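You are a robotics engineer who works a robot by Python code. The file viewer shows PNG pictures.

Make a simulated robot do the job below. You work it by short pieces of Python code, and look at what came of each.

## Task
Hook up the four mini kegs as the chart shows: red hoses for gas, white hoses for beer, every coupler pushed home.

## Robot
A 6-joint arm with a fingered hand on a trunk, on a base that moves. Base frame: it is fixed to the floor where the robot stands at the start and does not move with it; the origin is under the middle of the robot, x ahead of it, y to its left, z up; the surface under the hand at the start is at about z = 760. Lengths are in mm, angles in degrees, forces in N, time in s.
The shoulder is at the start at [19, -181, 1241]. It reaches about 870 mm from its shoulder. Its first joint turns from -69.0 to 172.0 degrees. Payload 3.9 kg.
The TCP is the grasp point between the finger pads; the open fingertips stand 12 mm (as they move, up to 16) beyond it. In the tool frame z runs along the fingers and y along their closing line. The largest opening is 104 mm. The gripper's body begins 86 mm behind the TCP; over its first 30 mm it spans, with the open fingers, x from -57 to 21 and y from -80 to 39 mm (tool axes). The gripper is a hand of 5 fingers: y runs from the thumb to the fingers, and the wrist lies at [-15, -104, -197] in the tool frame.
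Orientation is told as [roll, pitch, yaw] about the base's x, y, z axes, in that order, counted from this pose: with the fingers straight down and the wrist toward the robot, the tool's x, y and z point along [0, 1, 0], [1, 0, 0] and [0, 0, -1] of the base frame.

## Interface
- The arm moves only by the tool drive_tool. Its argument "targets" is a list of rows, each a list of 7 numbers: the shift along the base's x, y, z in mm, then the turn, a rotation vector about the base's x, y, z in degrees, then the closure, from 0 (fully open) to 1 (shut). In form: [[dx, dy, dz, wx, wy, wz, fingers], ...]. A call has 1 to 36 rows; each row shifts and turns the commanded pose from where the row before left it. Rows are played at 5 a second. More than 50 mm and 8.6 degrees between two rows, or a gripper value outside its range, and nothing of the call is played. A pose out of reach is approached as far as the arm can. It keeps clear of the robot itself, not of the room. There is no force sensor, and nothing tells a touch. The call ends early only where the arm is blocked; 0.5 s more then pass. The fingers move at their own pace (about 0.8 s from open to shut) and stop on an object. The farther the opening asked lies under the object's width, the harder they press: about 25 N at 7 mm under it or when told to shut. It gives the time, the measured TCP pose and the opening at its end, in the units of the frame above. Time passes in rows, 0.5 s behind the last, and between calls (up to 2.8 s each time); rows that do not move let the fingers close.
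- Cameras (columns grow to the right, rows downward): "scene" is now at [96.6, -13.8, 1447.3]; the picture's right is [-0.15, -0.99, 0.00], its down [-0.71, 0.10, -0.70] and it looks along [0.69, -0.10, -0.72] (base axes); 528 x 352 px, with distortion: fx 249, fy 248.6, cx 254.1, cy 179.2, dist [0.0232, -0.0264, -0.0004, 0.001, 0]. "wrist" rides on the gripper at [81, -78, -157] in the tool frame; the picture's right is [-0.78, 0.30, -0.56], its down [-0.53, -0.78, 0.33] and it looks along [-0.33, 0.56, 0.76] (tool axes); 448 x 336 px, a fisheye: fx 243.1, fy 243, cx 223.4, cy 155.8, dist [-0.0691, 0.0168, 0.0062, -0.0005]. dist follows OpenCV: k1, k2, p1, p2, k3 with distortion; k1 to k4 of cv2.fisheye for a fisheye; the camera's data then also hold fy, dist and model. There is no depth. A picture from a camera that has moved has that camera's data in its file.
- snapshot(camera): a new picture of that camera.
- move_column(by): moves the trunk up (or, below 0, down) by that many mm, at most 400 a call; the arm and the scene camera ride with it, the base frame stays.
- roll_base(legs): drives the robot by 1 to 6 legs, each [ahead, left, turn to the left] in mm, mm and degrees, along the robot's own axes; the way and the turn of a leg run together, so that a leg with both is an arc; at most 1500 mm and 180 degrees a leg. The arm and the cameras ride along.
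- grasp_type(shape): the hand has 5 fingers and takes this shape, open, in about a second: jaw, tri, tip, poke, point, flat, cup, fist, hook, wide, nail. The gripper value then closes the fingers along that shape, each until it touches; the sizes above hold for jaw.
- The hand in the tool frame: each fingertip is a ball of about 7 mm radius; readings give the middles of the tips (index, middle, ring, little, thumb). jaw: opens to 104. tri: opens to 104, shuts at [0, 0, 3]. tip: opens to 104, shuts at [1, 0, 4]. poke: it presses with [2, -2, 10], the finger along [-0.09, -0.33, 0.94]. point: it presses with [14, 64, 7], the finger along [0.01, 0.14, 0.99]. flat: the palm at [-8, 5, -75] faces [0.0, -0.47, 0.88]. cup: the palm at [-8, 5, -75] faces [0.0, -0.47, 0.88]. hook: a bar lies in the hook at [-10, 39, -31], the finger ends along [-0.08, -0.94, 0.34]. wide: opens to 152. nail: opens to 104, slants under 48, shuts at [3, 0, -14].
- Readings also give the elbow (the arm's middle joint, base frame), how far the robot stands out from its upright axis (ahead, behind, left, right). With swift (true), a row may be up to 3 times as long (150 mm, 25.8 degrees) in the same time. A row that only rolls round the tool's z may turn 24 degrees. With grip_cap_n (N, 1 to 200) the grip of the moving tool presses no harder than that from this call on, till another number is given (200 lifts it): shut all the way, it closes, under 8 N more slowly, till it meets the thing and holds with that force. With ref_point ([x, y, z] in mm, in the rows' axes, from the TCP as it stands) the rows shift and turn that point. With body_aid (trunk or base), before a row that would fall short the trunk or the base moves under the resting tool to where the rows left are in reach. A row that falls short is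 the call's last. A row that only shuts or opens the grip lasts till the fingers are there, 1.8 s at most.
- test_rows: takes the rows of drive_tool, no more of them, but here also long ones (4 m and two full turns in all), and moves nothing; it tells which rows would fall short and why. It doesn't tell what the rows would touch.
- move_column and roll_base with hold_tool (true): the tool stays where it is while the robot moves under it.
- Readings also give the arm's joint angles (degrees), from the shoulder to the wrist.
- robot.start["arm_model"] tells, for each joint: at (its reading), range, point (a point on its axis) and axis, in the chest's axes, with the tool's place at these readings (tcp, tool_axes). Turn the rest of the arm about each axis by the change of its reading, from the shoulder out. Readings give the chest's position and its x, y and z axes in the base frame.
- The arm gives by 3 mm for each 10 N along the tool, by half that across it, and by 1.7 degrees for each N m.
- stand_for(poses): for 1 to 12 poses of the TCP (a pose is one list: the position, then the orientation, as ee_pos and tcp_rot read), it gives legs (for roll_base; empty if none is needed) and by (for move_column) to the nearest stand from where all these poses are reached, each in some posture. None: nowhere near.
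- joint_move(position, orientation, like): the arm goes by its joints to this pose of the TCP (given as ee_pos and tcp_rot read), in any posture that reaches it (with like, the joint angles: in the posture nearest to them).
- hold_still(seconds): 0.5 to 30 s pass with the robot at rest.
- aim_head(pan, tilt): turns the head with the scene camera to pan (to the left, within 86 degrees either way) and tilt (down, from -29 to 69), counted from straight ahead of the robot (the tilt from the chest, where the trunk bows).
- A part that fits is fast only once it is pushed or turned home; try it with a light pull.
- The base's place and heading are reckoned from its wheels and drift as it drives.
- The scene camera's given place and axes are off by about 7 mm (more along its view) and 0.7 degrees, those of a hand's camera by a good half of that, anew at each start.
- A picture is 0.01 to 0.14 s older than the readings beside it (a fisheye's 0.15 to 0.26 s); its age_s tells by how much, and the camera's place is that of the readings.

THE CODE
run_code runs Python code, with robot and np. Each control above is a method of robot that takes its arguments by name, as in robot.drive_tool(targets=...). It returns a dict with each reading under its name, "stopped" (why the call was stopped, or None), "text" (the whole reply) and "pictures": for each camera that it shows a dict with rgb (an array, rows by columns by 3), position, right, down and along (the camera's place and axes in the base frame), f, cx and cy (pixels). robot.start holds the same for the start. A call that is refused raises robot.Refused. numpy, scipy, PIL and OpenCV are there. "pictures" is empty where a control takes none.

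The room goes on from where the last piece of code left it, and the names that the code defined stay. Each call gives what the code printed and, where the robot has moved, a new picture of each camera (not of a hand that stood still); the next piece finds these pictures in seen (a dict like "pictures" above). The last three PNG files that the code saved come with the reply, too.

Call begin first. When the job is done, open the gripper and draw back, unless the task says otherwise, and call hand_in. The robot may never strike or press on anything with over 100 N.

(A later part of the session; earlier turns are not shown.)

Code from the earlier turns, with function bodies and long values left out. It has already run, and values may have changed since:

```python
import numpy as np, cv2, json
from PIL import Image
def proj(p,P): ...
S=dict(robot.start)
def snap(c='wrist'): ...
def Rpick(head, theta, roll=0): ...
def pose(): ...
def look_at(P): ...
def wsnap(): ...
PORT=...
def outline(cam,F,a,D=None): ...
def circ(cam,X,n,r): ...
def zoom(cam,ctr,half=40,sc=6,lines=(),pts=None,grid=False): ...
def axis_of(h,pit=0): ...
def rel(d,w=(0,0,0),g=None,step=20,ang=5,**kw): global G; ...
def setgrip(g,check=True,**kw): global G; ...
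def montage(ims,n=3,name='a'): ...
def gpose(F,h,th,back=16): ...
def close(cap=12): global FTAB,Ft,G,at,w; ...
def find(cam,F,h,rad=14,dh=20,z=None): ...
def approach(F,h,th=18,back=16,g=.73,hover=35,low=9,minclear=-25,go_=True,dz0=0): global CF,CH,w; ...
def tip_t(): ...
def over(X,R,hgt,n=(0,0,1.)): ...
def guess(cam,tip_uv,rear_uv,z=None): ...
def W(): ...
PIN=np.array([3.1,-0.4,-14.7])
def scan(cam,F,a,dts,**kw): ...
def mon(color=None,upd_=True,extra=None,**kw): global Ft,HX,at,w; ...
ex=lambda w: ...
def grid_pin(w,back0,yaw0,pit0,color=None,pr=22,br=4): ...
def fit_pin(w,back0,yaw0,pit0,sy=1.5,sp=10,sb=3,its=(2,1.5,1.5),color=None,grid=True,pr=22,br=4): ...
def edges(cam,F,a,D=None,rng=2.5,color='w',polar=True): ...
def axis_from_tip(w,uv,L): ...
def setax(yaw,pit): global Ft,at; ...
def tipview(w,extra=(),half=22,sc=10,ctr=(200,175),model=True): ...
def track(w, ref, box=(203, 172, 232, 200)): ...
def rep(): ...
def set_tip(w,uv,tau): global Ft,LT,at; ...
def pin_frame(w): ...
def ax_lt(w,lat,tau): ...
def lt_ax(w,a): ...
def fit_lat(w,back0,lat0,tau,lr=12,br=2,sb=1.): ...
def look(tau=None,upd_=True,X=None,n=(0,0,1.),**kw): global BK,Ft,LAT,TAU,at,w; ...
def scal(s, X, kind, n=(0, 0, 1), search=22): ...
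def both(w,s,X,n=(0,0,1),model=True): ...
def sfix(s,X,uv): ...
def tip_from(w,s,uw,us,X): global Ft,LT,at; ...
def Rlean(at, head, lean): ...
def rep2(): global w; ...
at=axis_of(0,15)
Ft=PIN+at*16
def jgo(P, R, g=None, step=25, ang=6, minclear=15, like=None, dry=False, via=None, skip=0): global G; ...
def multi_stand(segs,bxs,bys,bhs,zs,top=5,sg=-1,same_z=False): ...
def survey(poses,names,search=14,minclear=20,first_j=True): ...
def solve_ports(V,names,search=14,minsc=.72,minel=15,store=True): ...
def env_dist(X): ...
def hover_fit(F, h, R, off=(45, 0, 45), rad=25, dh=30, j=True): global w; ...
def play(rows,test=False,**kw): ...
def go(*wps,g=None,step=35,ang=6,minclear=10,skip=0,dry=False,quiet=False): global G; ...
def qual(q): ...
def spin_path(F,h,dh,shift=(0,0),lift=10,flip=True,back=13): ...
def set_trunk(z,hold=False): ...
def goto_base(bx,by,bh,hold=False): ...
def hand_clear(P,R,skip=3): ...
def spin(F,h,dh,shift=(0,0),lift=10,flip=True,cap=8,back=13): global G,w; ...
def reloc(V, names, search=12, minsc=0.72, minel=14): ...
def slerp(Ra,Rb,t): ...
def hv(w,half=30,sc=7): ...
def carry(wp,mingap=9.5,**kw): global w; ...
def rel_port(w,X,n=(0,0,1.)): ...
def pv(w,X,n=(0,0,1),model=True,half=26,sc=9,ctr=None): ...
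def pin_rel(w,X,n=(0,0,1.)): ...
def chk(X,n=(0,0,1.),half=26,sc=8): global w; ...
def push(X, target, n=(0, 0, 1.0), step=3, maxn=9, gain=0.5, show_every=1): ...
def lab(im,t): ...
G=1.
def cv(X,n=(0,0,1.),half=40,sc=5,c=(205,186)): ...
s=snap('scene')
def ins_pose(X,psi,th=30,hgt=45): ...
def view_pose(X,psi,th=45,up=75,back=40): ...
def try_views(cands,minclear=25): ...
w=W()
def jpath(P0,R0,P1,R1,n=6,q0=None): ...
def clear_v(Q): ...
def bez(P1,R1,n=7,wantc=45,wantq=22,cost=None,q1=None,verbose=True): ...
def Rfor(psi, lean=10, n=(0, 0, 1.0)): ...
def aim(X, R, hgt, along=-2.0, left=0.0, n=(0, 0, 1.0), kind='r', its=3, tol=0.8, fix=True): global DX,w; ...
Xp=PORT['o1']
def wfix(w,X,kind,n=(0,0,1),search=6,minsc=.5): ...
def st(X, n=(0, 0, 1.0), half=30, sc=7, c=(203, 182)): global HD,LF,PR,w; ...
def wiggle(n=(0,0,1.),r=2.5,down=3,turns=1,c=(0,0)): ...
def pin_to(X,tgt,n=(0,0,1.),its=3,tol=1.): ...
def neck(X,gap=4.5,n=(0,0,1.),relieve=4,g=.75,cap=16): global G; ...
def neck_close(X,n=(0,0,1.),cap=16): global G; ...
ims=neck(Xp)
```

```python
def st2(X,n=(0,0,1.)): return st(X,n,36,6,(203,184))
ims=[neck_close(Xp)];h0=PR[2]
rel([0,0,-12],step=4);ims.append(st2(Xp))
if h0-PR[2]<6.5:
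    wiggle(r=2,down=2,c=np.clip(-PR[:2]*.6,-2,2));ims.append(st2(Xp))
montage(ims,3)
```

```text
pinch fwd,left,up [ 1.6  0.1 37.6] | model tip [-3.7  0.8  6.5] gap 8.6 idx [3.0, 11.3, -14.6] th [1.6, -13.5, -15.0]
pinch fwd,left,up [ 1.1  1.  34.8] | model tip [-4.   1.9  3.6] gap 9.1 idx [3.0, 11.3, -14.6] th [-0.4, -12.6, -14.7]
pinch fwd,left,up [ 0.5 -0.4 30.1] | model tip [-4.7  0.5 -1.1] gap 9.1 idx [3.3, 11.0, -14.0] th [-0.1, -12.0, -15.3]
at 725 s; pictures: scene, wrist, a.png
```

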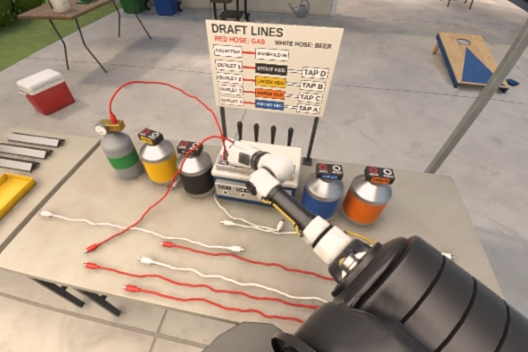

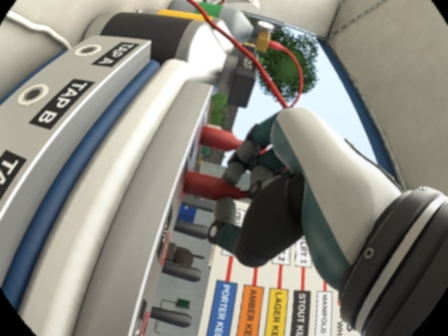

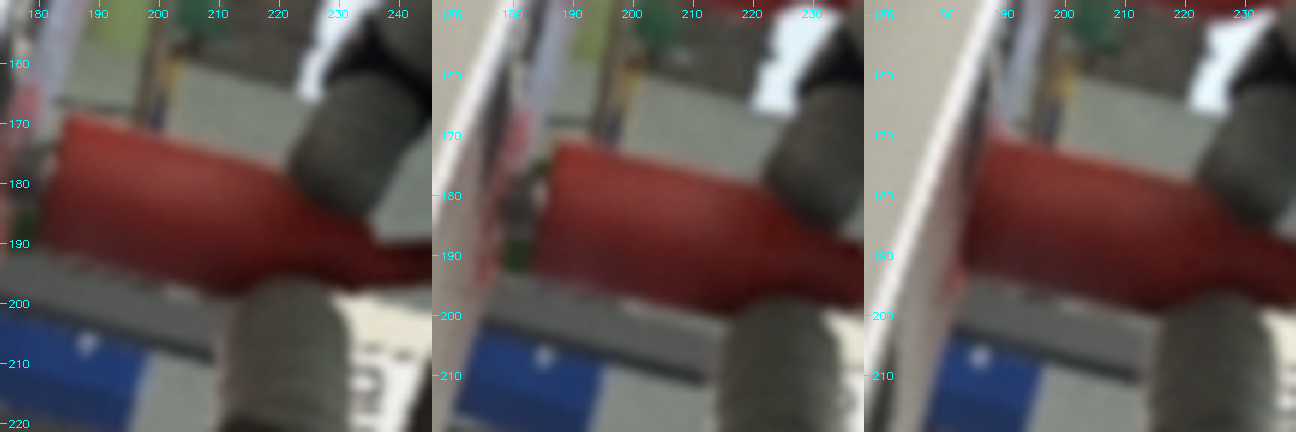

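```python
def leave(X,n=(0,0,1.),g=.72,back=40):
    n=np.array(n,float);rel(n*7,step=4);setgrip(g);R=pose()[1]
    rel(-R[:,2]*back,step=10);w=W();return zoom(w,proj(w,X+n*15)[0],36,6)
ims=[leave(Xp)]
rel(-pose()[1][:,2]*70+[0,-20,0],step=20)
def both(name='b'):
    global s,w
    s=snap('scene');w=W()
    Image.fromarray(np.hstack([cv2.resize(w['rgb'],None,fx=1.5,fy=1.5,interpolation=cv2.INTER_CUBIC),cv2.resize(s['rgb'],(756,504),interpolation=cv2.INTER_CUBIC)])).save(name+'.png')
s=snap('scene');ims.append(zoom(s,(100,240),36,6,(),None,True));montage(ims,2)
```

```text
at 731 s; pictures: scene, wrist, a.png
```

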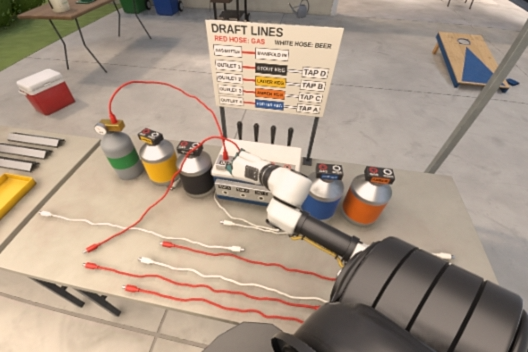

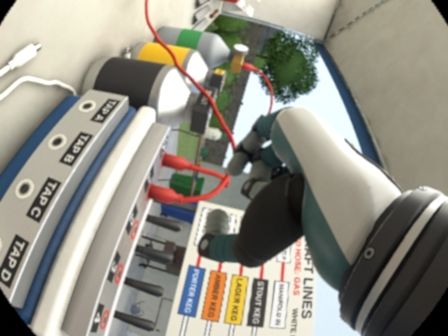

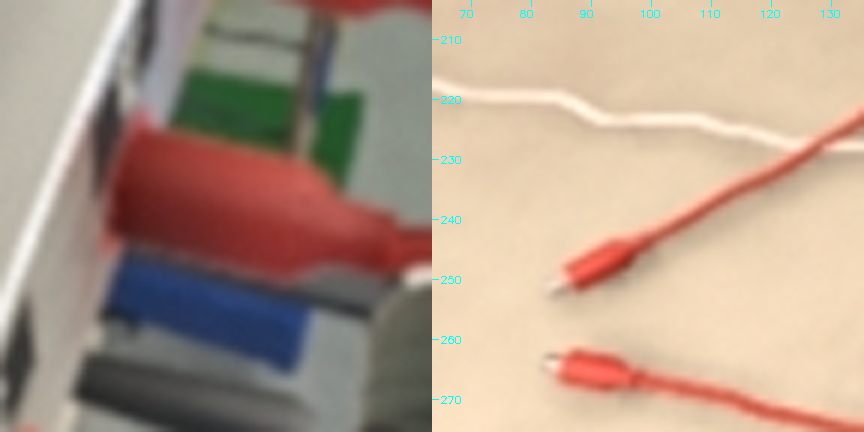

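```python
F,h=guess(s,(83.3,251.7),(96.5,244.8));print(F,h)
Pg,Rg=gpose(F,h,15)
segs=[[(Pg+[0,0,60],Rg),(Pg,Rg)],[ins_pose(PORT['stoutG'],10,25,80),ins_pose(PORT['stoutG'],10,25,10)],[view_pose(PORT['stoutG'],10,35)]]
r=multi_stand(segs,[20,80,130,160],[-400,-300,-200,-100,0],[30,45,60,75,90],[1160,1220,1280,1340],top=10)
```

```text
[458.2487433  173.41224406 769.5       ] 145.31805991258898
29 (20, -400, 75) [(36, 1160, [43, 9, 0, 75, 9, -73, 22]), (29, 1220, [29, 55, 0, 77, 31, -40, -54]), (36, 1340, [20, 48, 0, 73, 30, -37, -51])]
28 (80, -400, 75) [(29, 1160, [39, 1, 0, 82, 1, -76, 25]), (28, 1280, [15, 51, 0, 86, 16, -37, -38]), (36, 1340, [10, 48, 0, 87, 19, -41, -35])]
24 (20, -300, 60) [(24, 1280, [33, -4, 0, 63, 6, -56, 9]), (39, 1220, [37, 42, 0, 81, 35, -48, -70]), (44, 1340, [27, 37, 0, 77, 35, -44, -68])]
24 (130, -400, 75) [(24, 1280, [32, -4, 0, 62, -6, -54, 27]), (33, 1280, [9, 51, 0, 96, 8, -43, -28]), (38, 1340, [5, 46, 0, 97, 12, -46, -28])]
23 (20, -200, 60) [(31, 1160, [24, 4, 0, 108, 13, -87, 14]), (23, 1280, [10, 60, 0, 87, 44, -28, -58]), (27, 1340, [4, 58, 0, 89, 46, -31, -54])]
20 (20, 0, 45) [(30, 1220, [3, 11, 0, 119, 27, -82, 4]), (26, 1340, [11, 59, 0, 78, 87, -29, -106]), (20, 1340, [2, 66, 0, 87, 84, -30, -88])]
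20 (160, -400, 75) [(20, 1280, [30, -8, 0, 64, -10, -54, 29]), (35, 1280, [7, 50, 0, 101, 4, -46, -26]), (40, 1340, [3, 43, 0, 102, 8, -49, -26])]
19 (20, -400, 60) [(19, 1160, [54, -9, 0, 55, 0, -65, 14]), (45, 1160, [61, 28, 0, 67, 22, -54, -77]), (53, 1160, [60, 28, 0, 75, 23, -67, -69])]
17 (80, -300, 60) [(17, 1280, [27, -11, 0, 71, -2, -59, 11]), (40, 1220, [28, 43, 0, 96, 27, -51, -57]), (47, 1340, [17, 36, 0, 92, 26, -47, -56])]
17 (20, -200, 45) [(17, 1340, [27, -11, 0, 59, 9, -51, -7]), (50, 1160, [52, 33, 0, 85, 39, -62, -82]), (52, 1280, [37, 30, 0, 83, 40, -58, -79])]
at 731 s; pictures: none, as the robot has not moved
```

```python
rel([-60,0,40],step=25)
goto_base(40,-400,75);set_trunk(1260)
look_at([700,0,850])
V=try_views([view_pose(PORT['stoutG'],-20,35,85,60),view_pose(PORT['stoutG'],0,35,85,60),view_pose(PORT['stoutG'],15,30,95,60)])
ks=['stoutG','stoutB','lagerG','lagerB']
x=reloc(V,ks+['o2','o3'])
pts=solve_ports(V,ks,store=False)
montage([zoom(v,proj(v,PORT['stoutG'])[0],70,3,[circ(v,PORT[k],(0,0,1),11.5) for k in ks]) for v in V],3)
```

```text
base [40.8, -398.3, 75.4] None []
trunk 1260.4 None []
reloc [-2.35 -0.38  0.05  0.5 ] n 9 rms 0.27 ['lagerB', 'lagerG', 'stoutB', 'stoutG']
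stoutG [833.  -42.  986.6] moved [ 0.3 -0.1 -0.4] n 3 rms 0.28
stoutB [838.3 -83.6 986.9] moved [ 0.4  0.1 -0.1] n 2 rms 0.0
lagerG seen 1
lagerB [845.8  82.5 986.5] moved [ 0.5  0.4 -0.1] n 3 rms 0.19
at 746 s; pictures: scene, wrist, a.png
```

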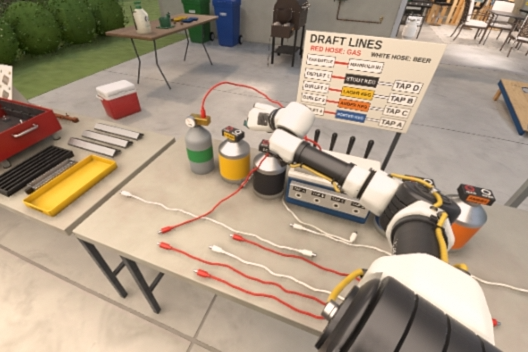

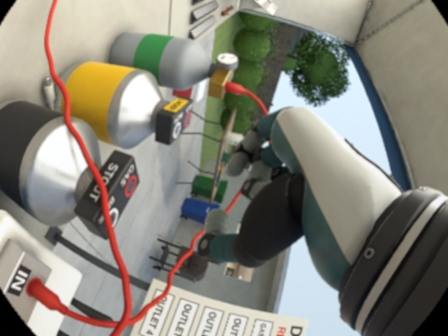

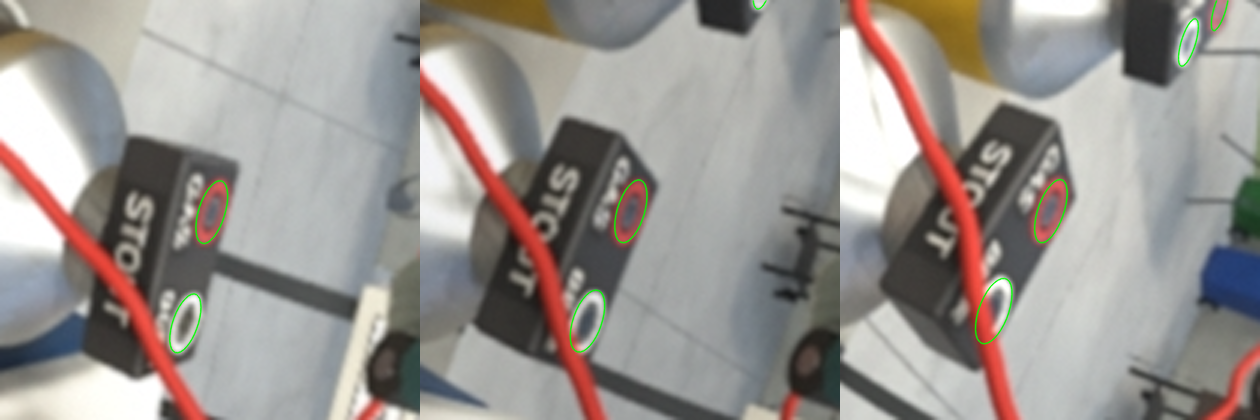

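```python
s=snap('scene');im0=zoom(s,(172,228),22,10,(),None,True)
Pg,Rg=gpose(F,h,15)
WP=bez(Pg+[0,0,75],Rg,n=5,wantc=90)
go(*WP,step=35,ang=7)
w=W();F,h,rms,wm=find(w,F,h,25,25);print(F,h,rms,wm)
montage([im0,zoom(w,proj(w,F)[0],44,5,outline(w,F,axis_of(h)))],2)
```

```text
bez clear 74.0 qual 17.0
   [ 731.   -2. 1047.] x [-0.7   0.09 -0.71] z [ 0.7   0.28 -0.66] [14, 51, 0, 96, 23, -43, -20] 94.0 [33.]
   [ 679.   46. 1000.] x [-0.86  0.24 -0.45] z [ 0.51  0.29 -0.81] [21, 37, 0, 92, 18, -49, -11] 133.0 [46.]
   [620.  91. 940.] x [-0.93  0.34 -0.16] z [ 0.26  0.27 -0.93] [27, 24, 0, 84, 14, -53, -1] 154.0 [52.]
   [548. 132. 878.] x [-0.89  0.44  0.09] z [ 0.    0.21 -0.98] [33, 14, 0, 72, 10, -56, 10] 120.0 [42.]
   [471. 165. 829.] x [-0.79  0.55  0.26] z [-0.21  0.15 -0.97] [38, 6, 0, 59, 6, -57, 22] 74.0 [34.]
go 15 {'ok': True, 'margin': 29, 'clear': (74, 'table', 2), 'dq': 7, 'q': [38, 6, 0, 59, 6, -57, 22]}
[451.22103373 173.52091491 769.5       ] 129.10439192202594 0.8383653553375311 0.6823980741270462
at 750 s; pictures: scene, wrist, a.png
```

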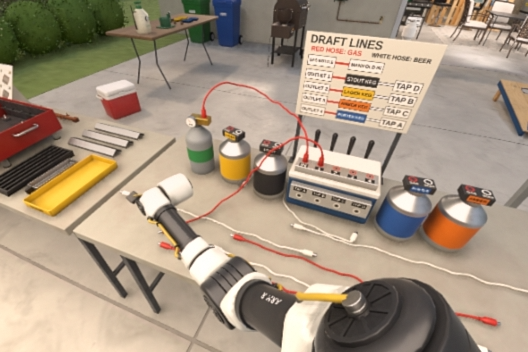

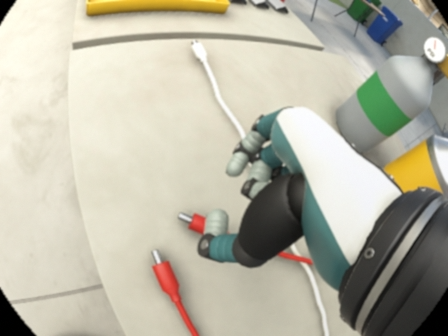

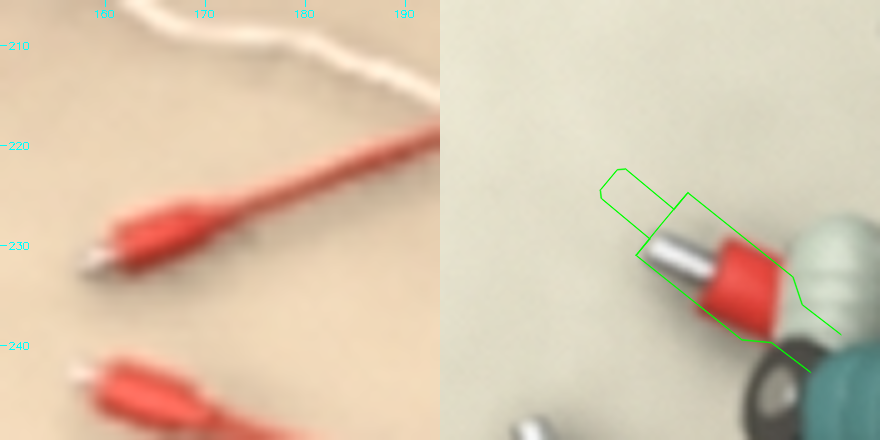

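```python
F,h=guess(w,(179.5,215.3),(200,225.5));print(F,h)
F,h,im=hover_fit(F,h,Rpick(h,15),off=(45,0,30),rad=10,dh=15,j=False)
montage([im],1)
```

```text
[460.07199948 159.83680537 769.5       ] 142.22291756085414
go 2 {'ok': True, 'margin': 31, 'clear': (32, 'table', 2), 'dq': 3, 'q': [32, 10, 0, 60, 9, -52, 23]}
  fit [460.4 161.6 769.5] 145.1 0.25 1.0
at 752 s; pictures: scene, wrist, a.png
```

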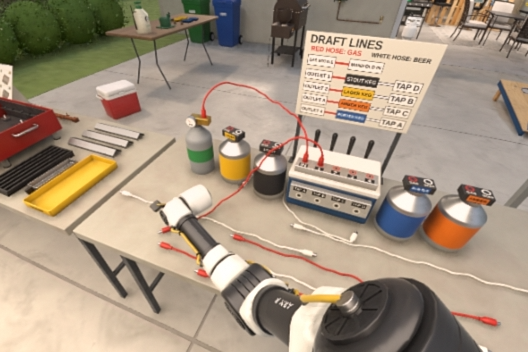

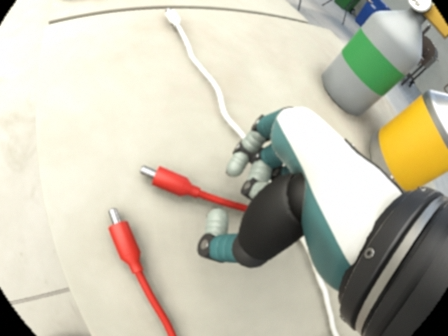

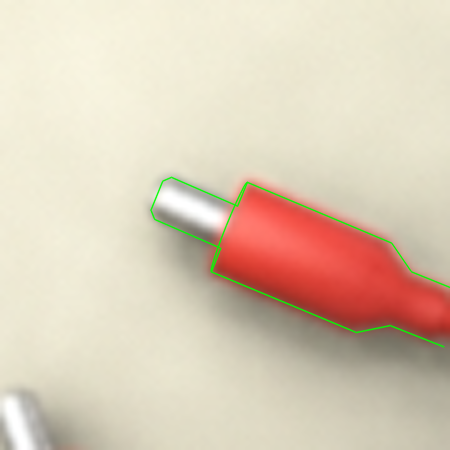

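```python
ims,ok=approach(F,h,th=15,back=17,hover=28)
print(ok)
if ok: ims.append(close(14))
montage(ims,4)
Xp=PORT['stoutG']
WP=bez(*ins_pose(Xp+[-20,0,0],10,26,65),n=8)
```

```text
go 2 {'ok': True, 'margin': 29, 'clear': (27, 'table', 2), 'dq': 5, 'q': [36, 6, 0, 54, 7, -49, 21]}
  fit [459.6 161.6 769.5] 146.7 0.17 0.77 [471.7 155.  781.4]
  fit [459.9 161.4 769.5] 145.9 0.25 0.77 [473.7 152.5 763.2]
  down [460.5 161.6 769.5] 145.5 0.24 rest [ 0.1  0.1 -0.7] [-0.1  0.2 -0.6]
True
  closed [19.8 -0.6 -9.9] [ 0.965 -0.063  0.256] 0.23 [[4.6, 12.6, -14.4], [1.7, -12.5, -15.9]] 13.0
bez clear 28.0 qual 28.0
   [526. 142. 797.] x [-0.87  0.47  0.13] z [-0.06  0.17 -0.98] [35, 10, 0, 56, 9, -46, 11] 41.0 [36.]
   [579. 126. 840.] x [-0.92  0.4  -0.02] z [ 0.1   0.19 -0.98] [33, 15, 0, 63, 10, -47, 3] 81.0 [43.]
   [629. 106. 883.] x [-0.92  0.34 -0.19] z [ 0.27  0.21 -0.94] [31, 21, 0, 70, 11, -47, -5] 118.0 [47.]
   [674.  82. 926.] x [-0.89  0.28 -0.37] z [ 0.43  0.22 -0.88] [29, 27, 0, 75, 13, -46, -13] 114.0 [46.]
   [714.  55. 965.] x [-0.81  0.21 -0.55] z [ 0.58  0.22 -0.78] [26, 33, 0, 79, 14, -44, -20] 103.0 [44.]
   [ 751.   27. 1000.] x [-0.7   0.13 -0.7 ] z [ 0.71  0.21 -0.67] [24, 39, 0, 82, 16, -42, -27] 60.0 [42.]
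   [ 788.   -4. 1027.] x [-0.57  0.03 -0.82] z [ 0.81  0.19 -0.56] [21, 46, 0, 83, 18, -40, -35] 44.0 [38.]
   [ 827.  -39. 1048.] x [-0.43 -0.08 -0.9 ] z [ 0.89  0.16 -0.44] [17, 53, 0, 82, 21, -37, -42] 56.0 [32.]
at 759 s; pictures: scene, wrist, a.png
```

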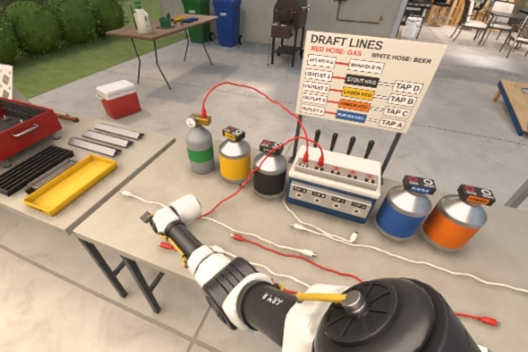

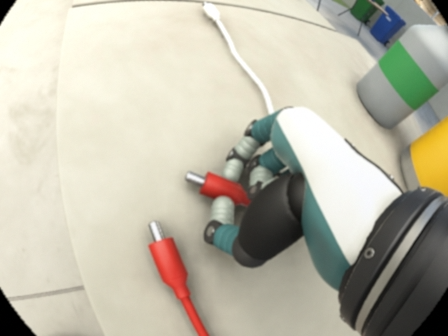

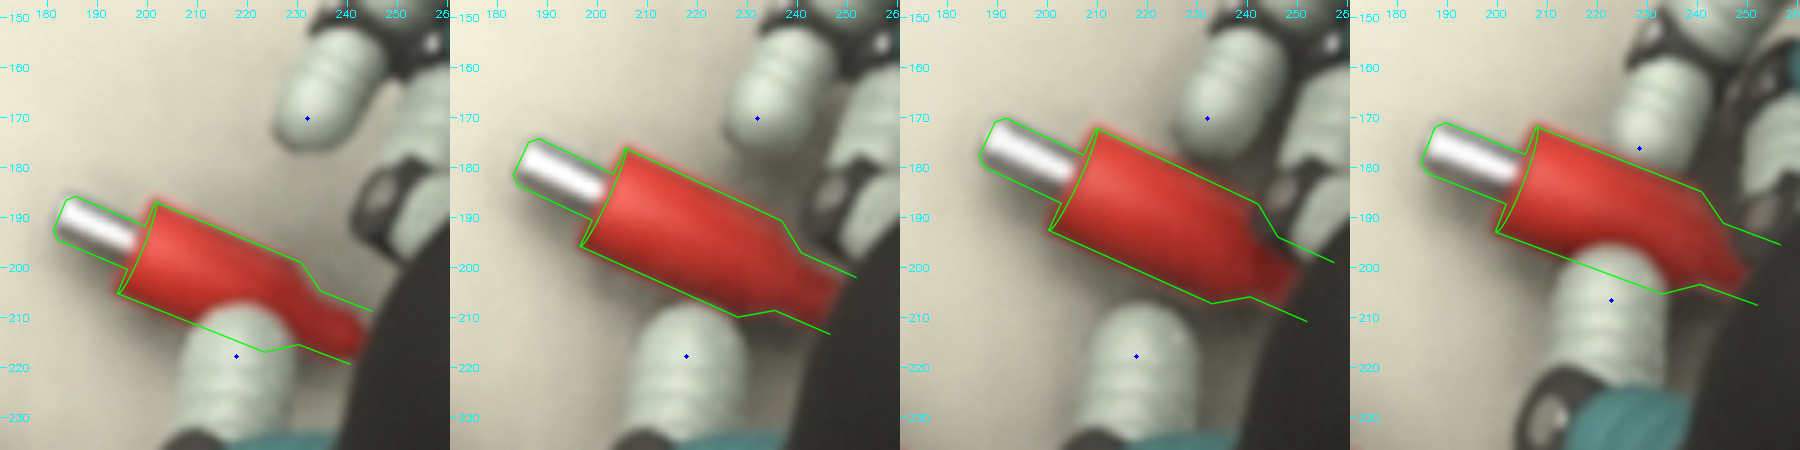

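```python
rel([5,-5,22],step=10)
WP=bez(*ins_pose(np.array([660,30,1000]),0,28,50),n=5)
ims=carry(WP);montage(ims,5)
```

```text
bez clear 47.0 qual 35.0
   [526. 135. 834.] x [-0.9   0.43  0.02] z [ 0.04  0.11 -0.99] [34, 10, 0, 65, 3, -54, 8] 78.0 [38.]
   [570. 114. 884.] x [-0.91  0.33 -0.25] z [ 0.29  0.08 -0.96] [32, 12, 0, 73, -2, -58, -2] 126.0 [40.]
   [610.  88. 934.] x [-0.84  0.23 -0.5 ] z [ 0.52  0.05 -0.85] [30, 15, 0, 81, -7, -60, -14] 173.0 [43.]
   [645.  59. 986.] x [-0.68  0.12 -0.72] z [ 0.73  0.02 -0.69] [28, 19, 0, 87, -11, -61, -25] 169.0 [47.]
   [ 674.   30. 1046.] x [-0.47  0.   -0.88] z [ 0.88 -0.   -0.47] [26, 23, 0, 94, -15, -61, -36] 155.0 [51.]
[527. 135. 834.] 12.7 [[4.6, 12.6, -14.4], [3.9, -13.1, -16.0]]
[570. 114. 885.] 12.7 [[4.6, 12.6, -14.4], [3.9, -13.1, -16.0]]
[609.  90. 932.] 12.8 [[4.6, 12.6, -14.4], [3.4, -13.2, -16.0]]
[645.  60. 988.] 12.8 [[4.6, 12.6, -14.4], [3.4, -13.2, -16.0]]
[ 674.   31. 1046.] 12.8 [[4.6, 12.6, -14.4], [3.4, -13.2, -16.0]]
at 770 s; pictures: scene, wrist
```

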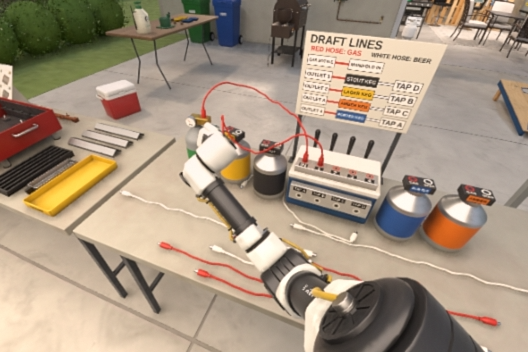

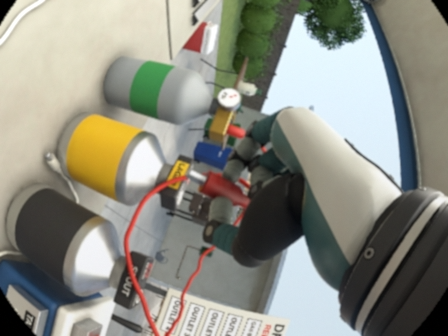

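```python
s=snap('scene');w=W()
montage([zoom(s,(262,130),75,4),zoom(w,(200,200),75,4),cv2.resize(hv(w),(600,600))],3,'b')
```

```text
at 770 s; pictures: scene, wrist, b.png
```

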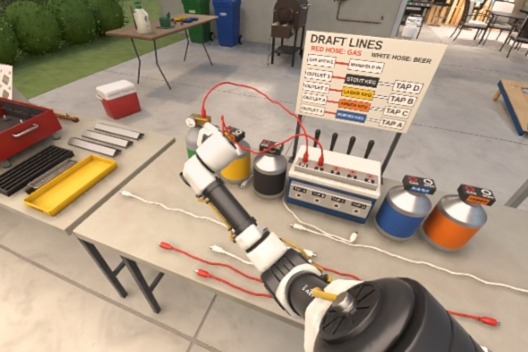

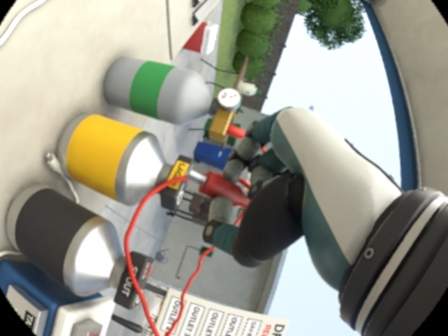

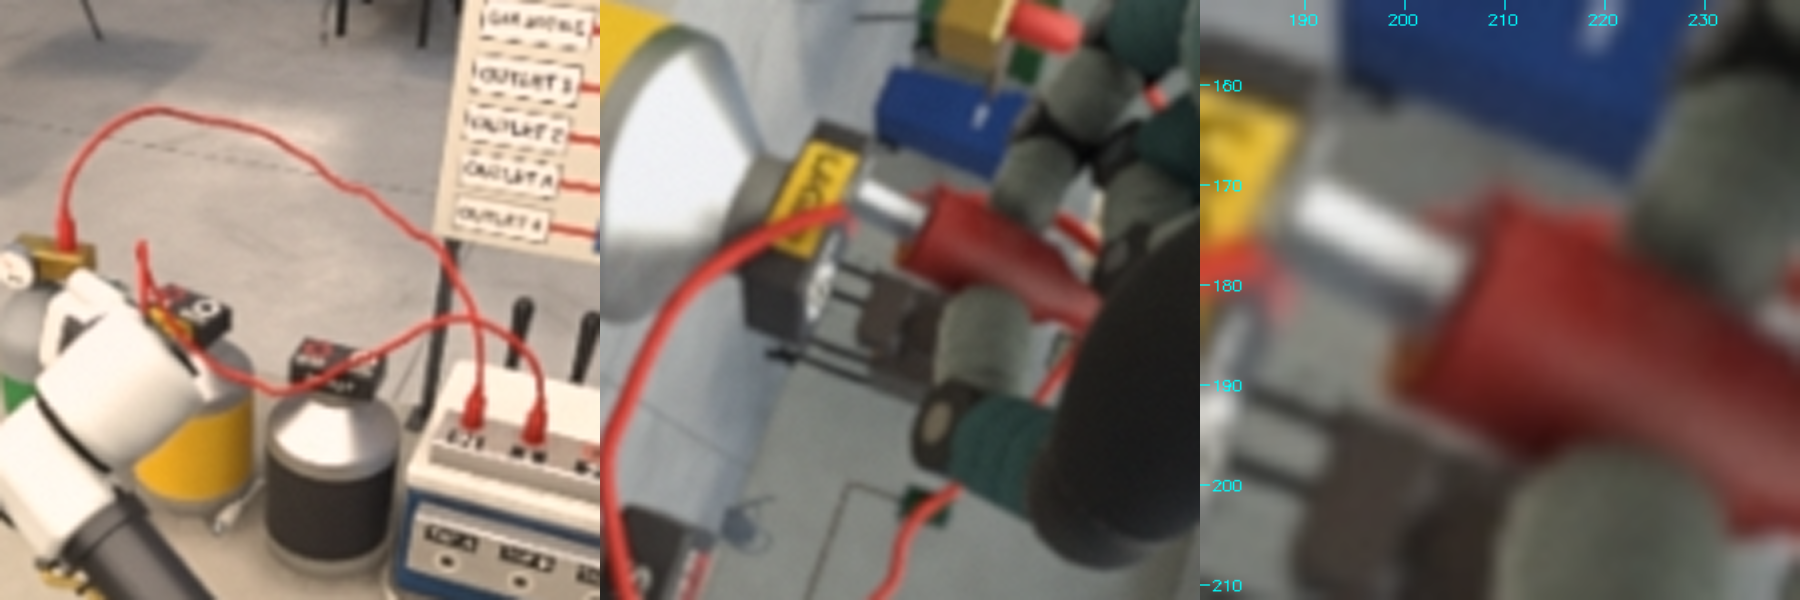

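```python
WP=bez(*ins_pose(np.array([700,-20,1130]),0,24,50),n=3)
ims=carry(WP);s=snap('scene');montage(ims+[cv2.resize(zoom(s,(262,120),90,3),(420,420))],4,'c')
```

```text
bez clear 156.0 qual 44.0
   [ 690.   14. 1090.] x [-0.45  0.01 -0.89] z [ 0.89 -0.   -0.45] [28, 28, 0, 98, -11, -66, -37] 161.0 [51.]
   [ 703.   -2. 1133.] x [-0.43  0.01 -0.9 ] z [ 0.9  -0.   -0.43] [30, 33, 0, 101, -6, -71, -39] 180.0 [48.]
   [ 715.  -20. 1177.] x [-0.41 -0.   -0.91] z [ 0.91 -0.   -0.41] [32, 39, 0, 104, -1, -75, -40] 210.0 [44.]
[ 689.   16. 1088.] 12.8 [[4.6, 12.6, -14.4], [3.4, -13.2, -16.0]]
[ 704.   -2. 1134.] 12.8 [[4.6, 12.6, -14.4], [3.4, -13.2, -16.0]]
[ 714.  -20. 1178.] 12.8 [[4.6, 12.6, -14.4], [3.4, -13.2, -16.0]]
at 778 s; pictures: scene, wrist, c.png
```

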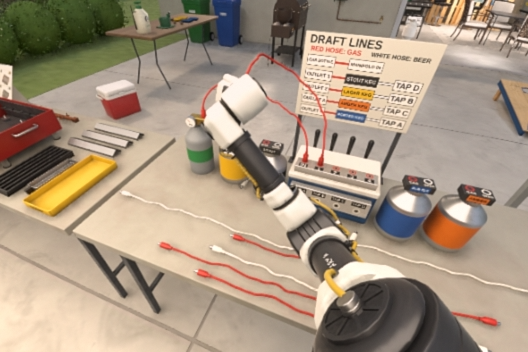

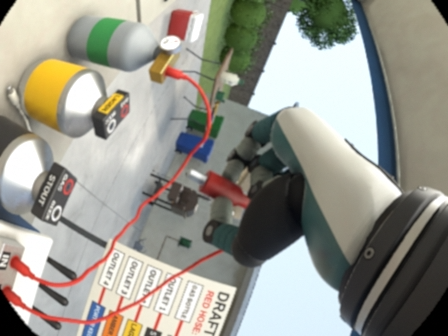

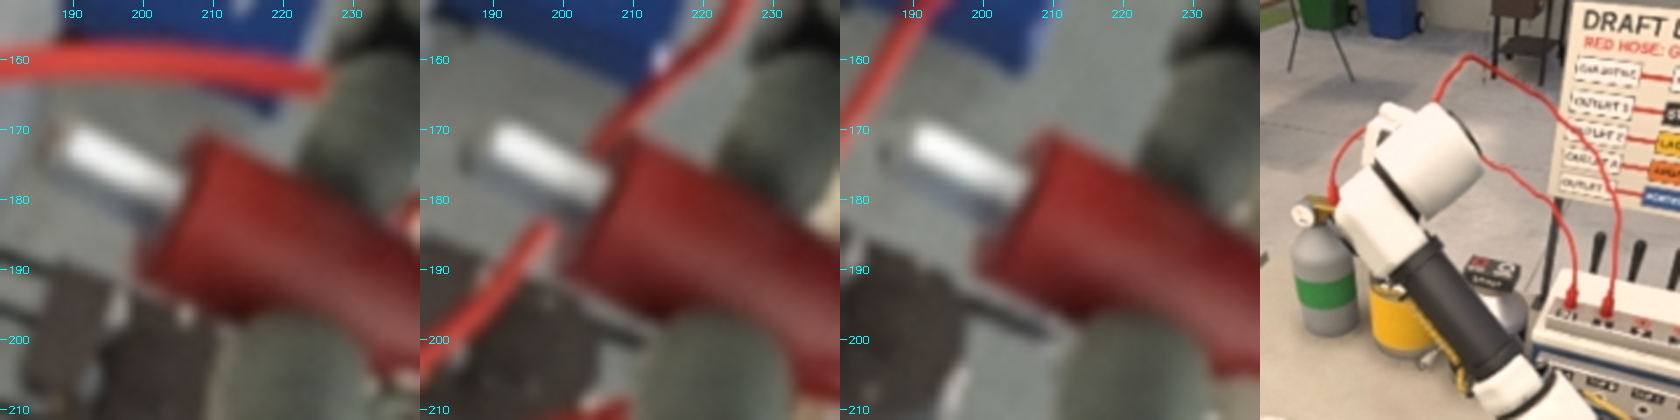

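```python
LT=np.linalg.norm(FTAB[0]+FTAB[1]*14.5-PIN);print(LT)
WP=bez(*ins_pose(Xp+[-10,0,0],5,22,75),n=3,verbose=False)
ims=carry(WP)
montage(ims,3,'a')
```

```text
31.901955272363487
bez clear 66.0 qual 35.0
[ 757.  -20. 1140.] 12.9 [[4.6, 12.6, -14.4], [4.3, -13.5, -16.1]]
[ 799.  -25. 1098.] 12.9 [[4.6, 12.6, -14.4], [4.3, -13.5, -16.1]]
[ 839.  -39. 1060.] 12.9 [[3.6, 12.7, -14.9], [4.3, -13.5, -16.1]]
at 784 s; pictures: scene, wrist, a.png
```

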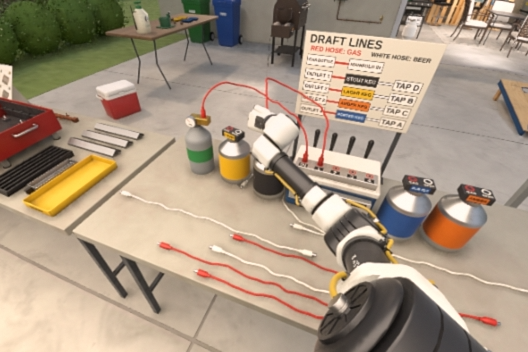

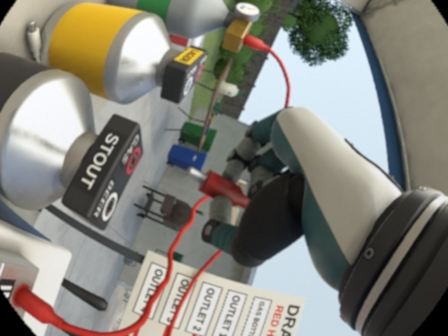

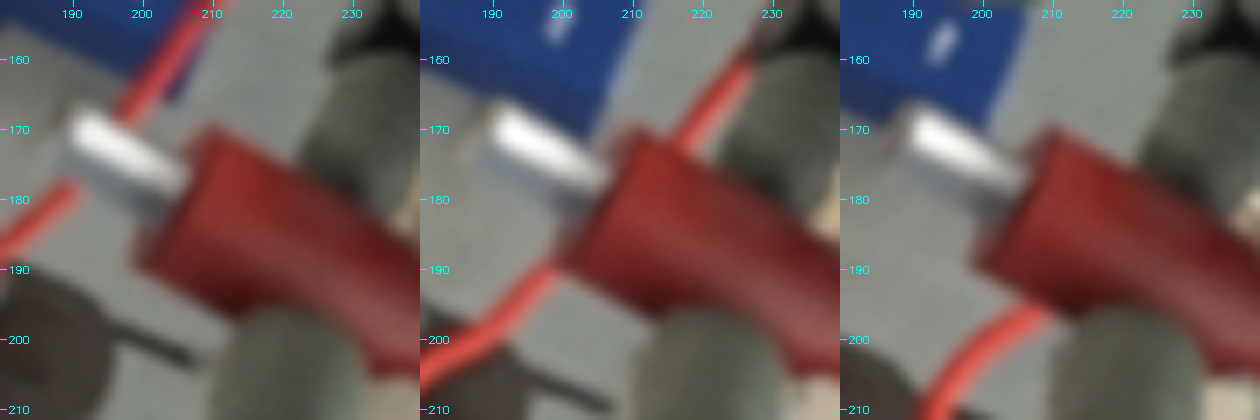

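```python
def Wavg(n=3):
    w=W();ims=[w['rgb'].astype(float)]+[wsnap()['rgb'].astype(float) for i in range(n-1)]
    w=dict(w);w['rgb']=np.mean(ims,0).astype(np.uint8);return w
def cands(w,uv,taus,half=19,sc=12,c=(203,180)):
    ims=[zoom(w,c,half,sc,(),None,True)]
    for t in taus:
        set_tip(w,uv,t);Fw=w['P']+w['R']@Ft;aw=w['R']@at
        ims.append(lab(zoom(w,c,half,sc,list(outline(w,Fw,aw))+[circ(w,Fw,aw,8.3),circ(w,Fw+aw*14.5,aw,3.9)]),t))
    return ims
w=Wavg(4)
print(axis_from_tip(w,(187.8,170),31.9))
montage(cands(w,(187.8,170),(12,20,28)),4)
```

```text
(array([0.97841961, 0.07253176, 0.19347922]), np.float64(4.2), np.float64(11.2), np.float64(3.1))
L 32.6 yaw 0.1 pitch 3.3
L 33.9 yaw -3.6 pitch -3.7
L 36.1 yaw -7.4 pitch -10.8
at 784 s; pictures: scene, wrist, a.png
```

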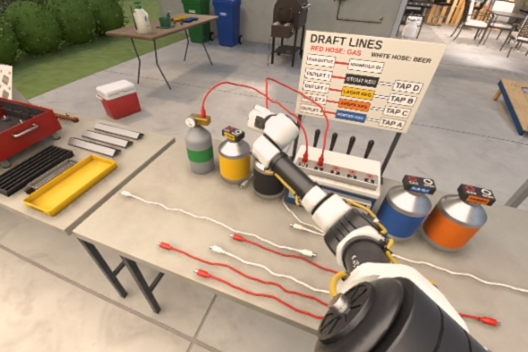

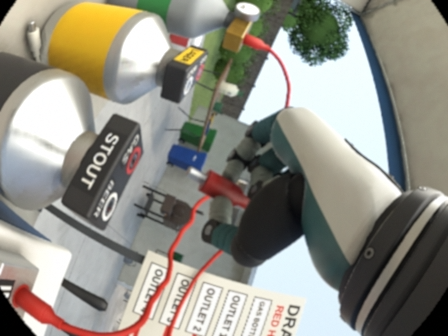

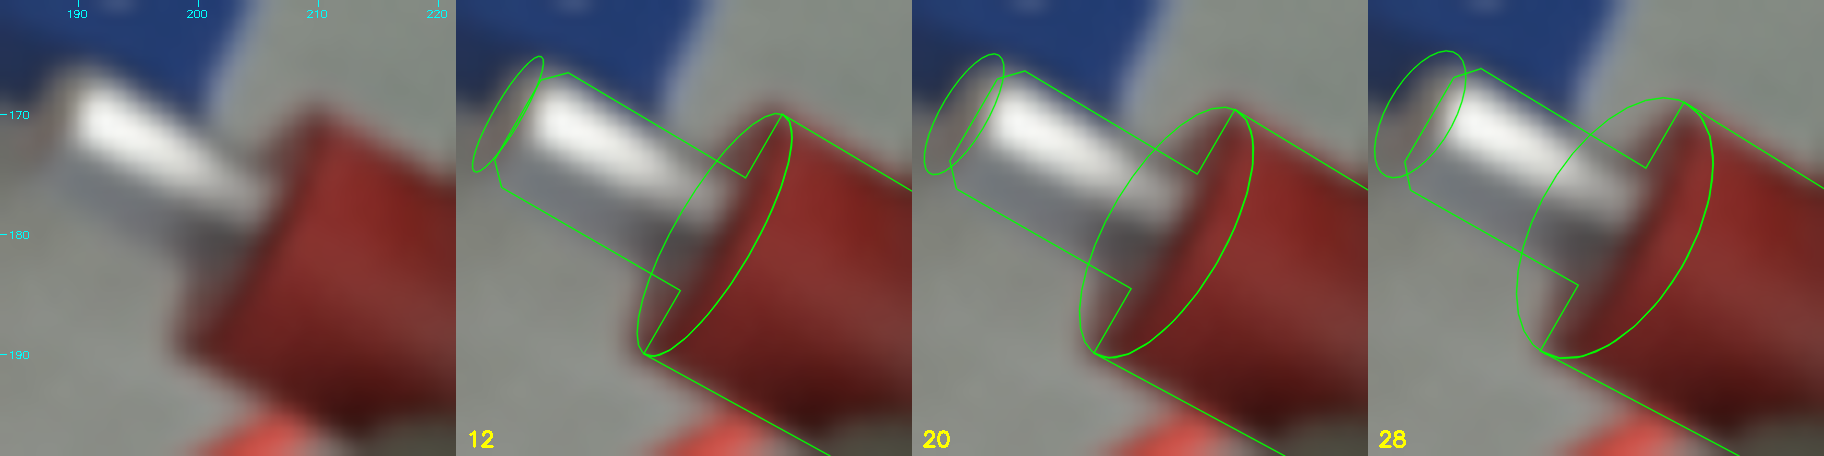

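```python
set_tip(w,(188.3,170.5),10)
R=Rfor(5,14)
DX=wfix(w,Xp,'r')['P']-w['P']
go((over(Xp,R,30),R),step=12,ang=3,skip=3,minclear=0)
ims=[aim(Xp,R,22,its=1)];rel_port(w,Xp)
ims.append(aim(Xp,R,7,fix=False))
ims=[cv2.resize(i,(420,420)) for i in ims]
montage(ims,2)
```

```text
L 31.8 yaw 0.9 pitch 5.4
   wrist ring [133.1 160. ] 0.83 [ 0.5 -0.9  0.1]
go 2 {'ok': True, 'margin': 67, 'clear': (54, 'stout', 3), 'dq': 3, 'q': [22, 48, 0, 74, 7, -32, -40]}
   wrist ring [151.6 153. ] 0.76 [ 1.3 -1.8  0.5]
   tip err fwd -0.6 left 1.4 up -8.0
   wrist ring [160.7 159.1] 0.63 [ 1.1 -1.5  0.7]
   tip err fwd -0.9 left -0.2 up 0.4
tip: along -0.8 left 0.7 height 21.6 | lean along -12 left 6 | pinch along 6.0 left -2.7 height 52.5
   tip err fwd -1.0 left -0.2 up -14.7
   tip err fwd -0.1 left -0.0 up -0.5
at 789 s; pictures: scene, wrist, a.png
```

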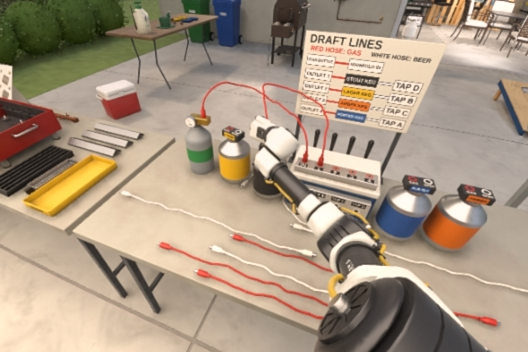

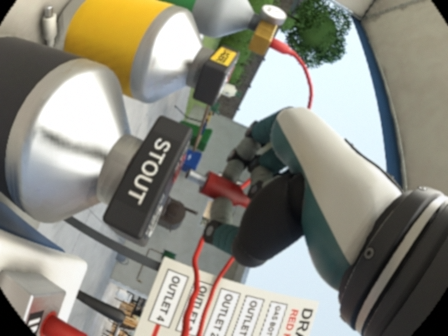

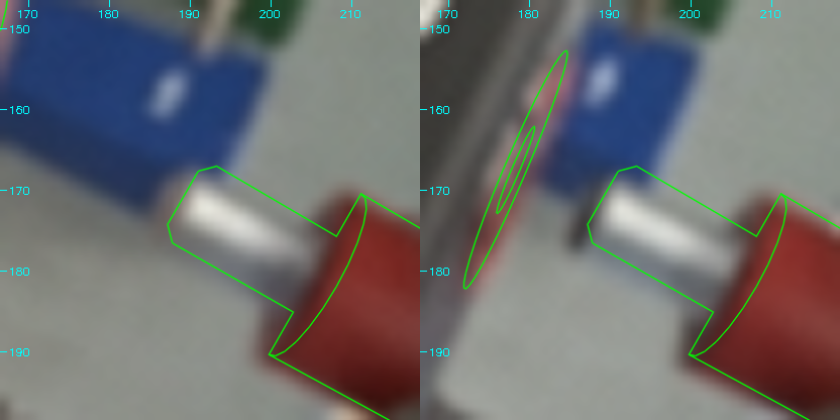

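```python
set_tip(w,(187.4,171.9),8)
aim(Xp,pose()[1],6,along=-2.3,fix=False,its=2)
ims=[]
for dz in (8,4):
    rel([0,0,-dz],step=4);ims.append(st(Xp))
c=-(PR[:2]-[.5,0])
rel((HD*c[0]+LF*c[1])*.55+[0,0,-1],step=2);ims.append(st(Xp))
montage(ims,4)
```

```text
L 31.7 yaw -0.1 pitch 8.1
   tip err fwd -1.9 left 0.5 up -1.2
   tip err fwd 0.4 left -1.0 up -0.4
   tip err fwd 0.2 left 1.7 up -0.2
pinch fwd,left,up [ 3.4 -1.  29.7] | model tip [-2.9 -1.3 -1.4] gap 12.8 idx [4.0, 13.3, -13.5] th [2.8, -13.2, -14.0]
pinch fwd,left,up [ 3.6 -0.8 27.9] | model tip [-2.7 -1.1 -3.2] gap 12.9 idx [4.1, 13.0, -14.7] th [2.8, -13.2, -14.0]
pinch fwd,left,up [ 2.  -0.5 27.3] | model tip [-4.3 -0.9 -3.8] gap 12.8 idx [4.1, 13.0, -14.7] th [2.4, -13.0, -15.0]
at 796 s; pictures: scene, wrist, a.png
```

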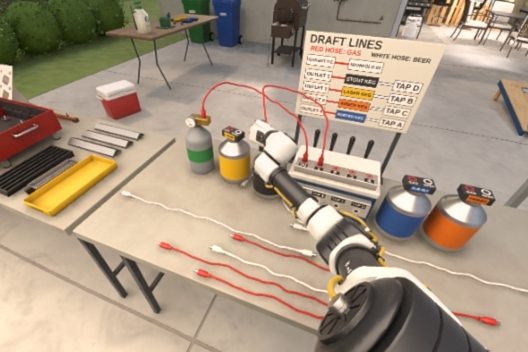

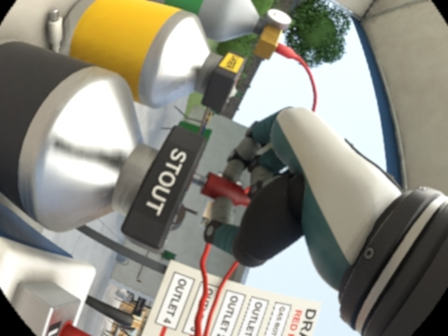

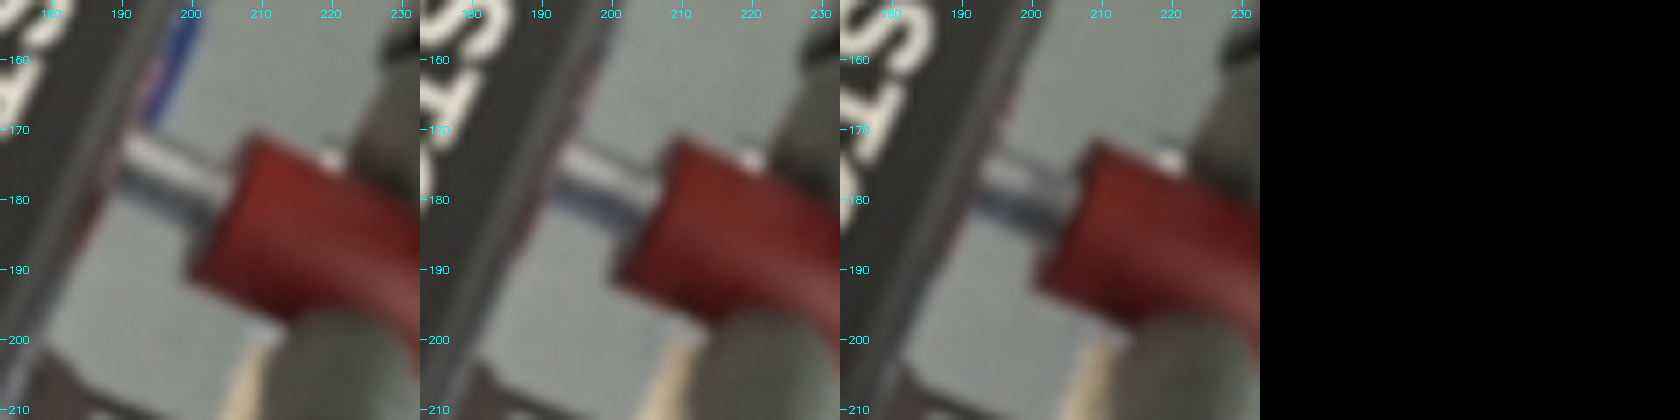

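```python
ims=[]
for dz in (1.5,3,3):
    c=np.clip(-(PR[:2]-[.3,0])*.7,-2,2)
    rel(HD*c[0]+LF*c[1]+[0,0,-dz],step=3);ims.append(st(Xp))
montage(ims,4)
```

```text
pinch fwd,left,up [ 1.7 -0.1 26.1] | model tip [-4.5 -0.4 -5.1] gap 12.8 idx [4.1, 13.0, -14.7] th [2.4, -13.0, -15.0]
pinch fwd,left,up [ 1.2 -1.2 23.4] | model tip [-4.9 -1.5 -7.7] gap 12.7 idx [2.9, 12.7, -14.8] th [1.7, -13.0, -15.5]
pinch fwd,left,up [ 0.3 -0.3 22.3] | model tip [-5.8 -0.6 -8.9] gap 12.8 idx [2.9, 12.7, -14.8] th [1.7, -13.0, -15.5]
at 799 s; pictures: scene, wrist, a.png
```

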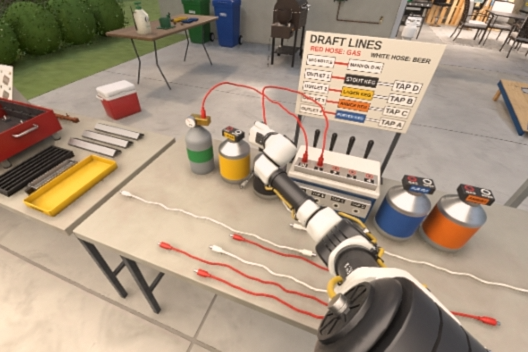

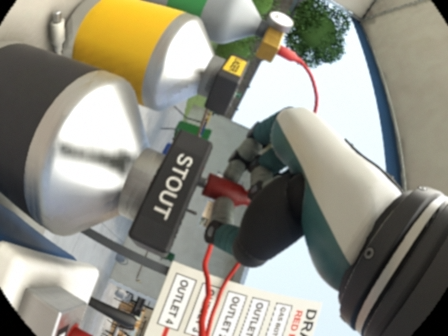

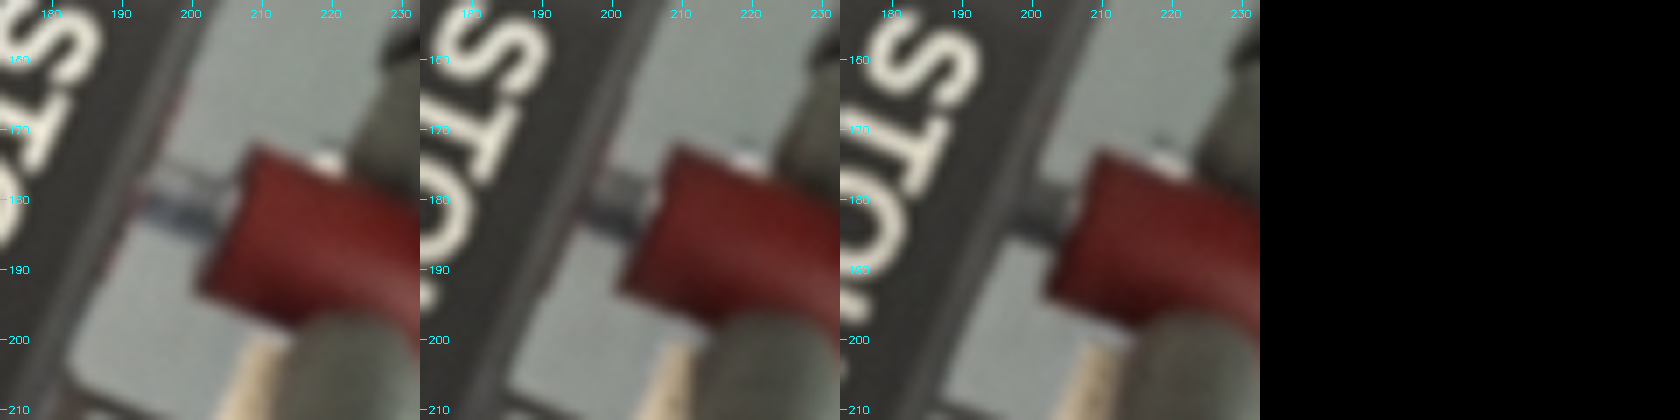

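```python
def home(X,n=(0,0,1.),first=11):
    # closed on the neck: press down with a slight wiggle until the pinch is at the seated height
    n=np.array(n,float);ims=[]
    rel(-n*first,step=4);ims.append(st2(X,n))
    for dn in (2,2):
        if PR[2]<31.6: break
        wiggle(n,r=2,down=dn,c=np.clip(-(PR[:2]-[.3,0])*.6,-2,2));ims.append(st2(X,n))
    return ims
rel([0,0,-3]);ims=[st2(Xp)]
ims+=neck(Xp,gap=4.7)
ims.append(neck_close(Xp));assert 7.5<S['finger_gap']<11
ims+=home(Xp)
montage(ims,3)
```

```text
pinch fwd,left,up [-1.   0.1 21. ] | model tip [ -7.   -0.1 -10.2] gap 12.8 idx [2.9, 12.7, -14.8] th [1.7, -13.0, -15.5]
pinch fwd,left,up [-1.3  1.1 18.9] | model tip [ -7.5   0.7 -12.2] gap 26.2 idx [1.7, 20.8, -13.4] th [2.7, -21.6, -14.5]
pinch fwd,left,up [ 1.4 -0.  36.7] | model tip [-4.9 -0.4  5.6] gap 26.2 idx [1.7, 20.8, -13.4] th [2.7, -21.6, -14.5]
pinch fwd,left,up [ 1.2 -0.1 38.6] | model tip [-5.1 -0.4  7.5] gap 26.2 idx [1.7, 20.8, -13.4] th [2.7, -21.6, -14.5]
pinch fwd,left,up [ 1.3 -0.  39.5] | model tip [-5.  -0.4  8.4] gap 8.5 idx [3.6, 11.3, -13.5] th [3.5, -13.1, -15.1]
pinch fwd,left,up [ 1.1  2.7 37.4] | model tip [-4.9  2.8  6.2] gap 7.8 idx [9.6, 10.9, -13.4] th [1.4, -12.1, -16.0]
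pinch fwd,left,up [ 0.5 -1.6 31.8] | model tip [-5.6 -1.6  0.7] gap 8.1 idx [11.7, 10.8, -12.2] th [0.6, -12.8, -18.1]
pinch fwd,left,up [ 0.4 -1.6 29.9] | model tip [-5.7 -1.8 -1.3] gap 8.6 idx [10.9, 11.1, -13.5] th [-1.7, -12.0, -16.2]
at 816 s; pictures: scene, wrist, a.png
```

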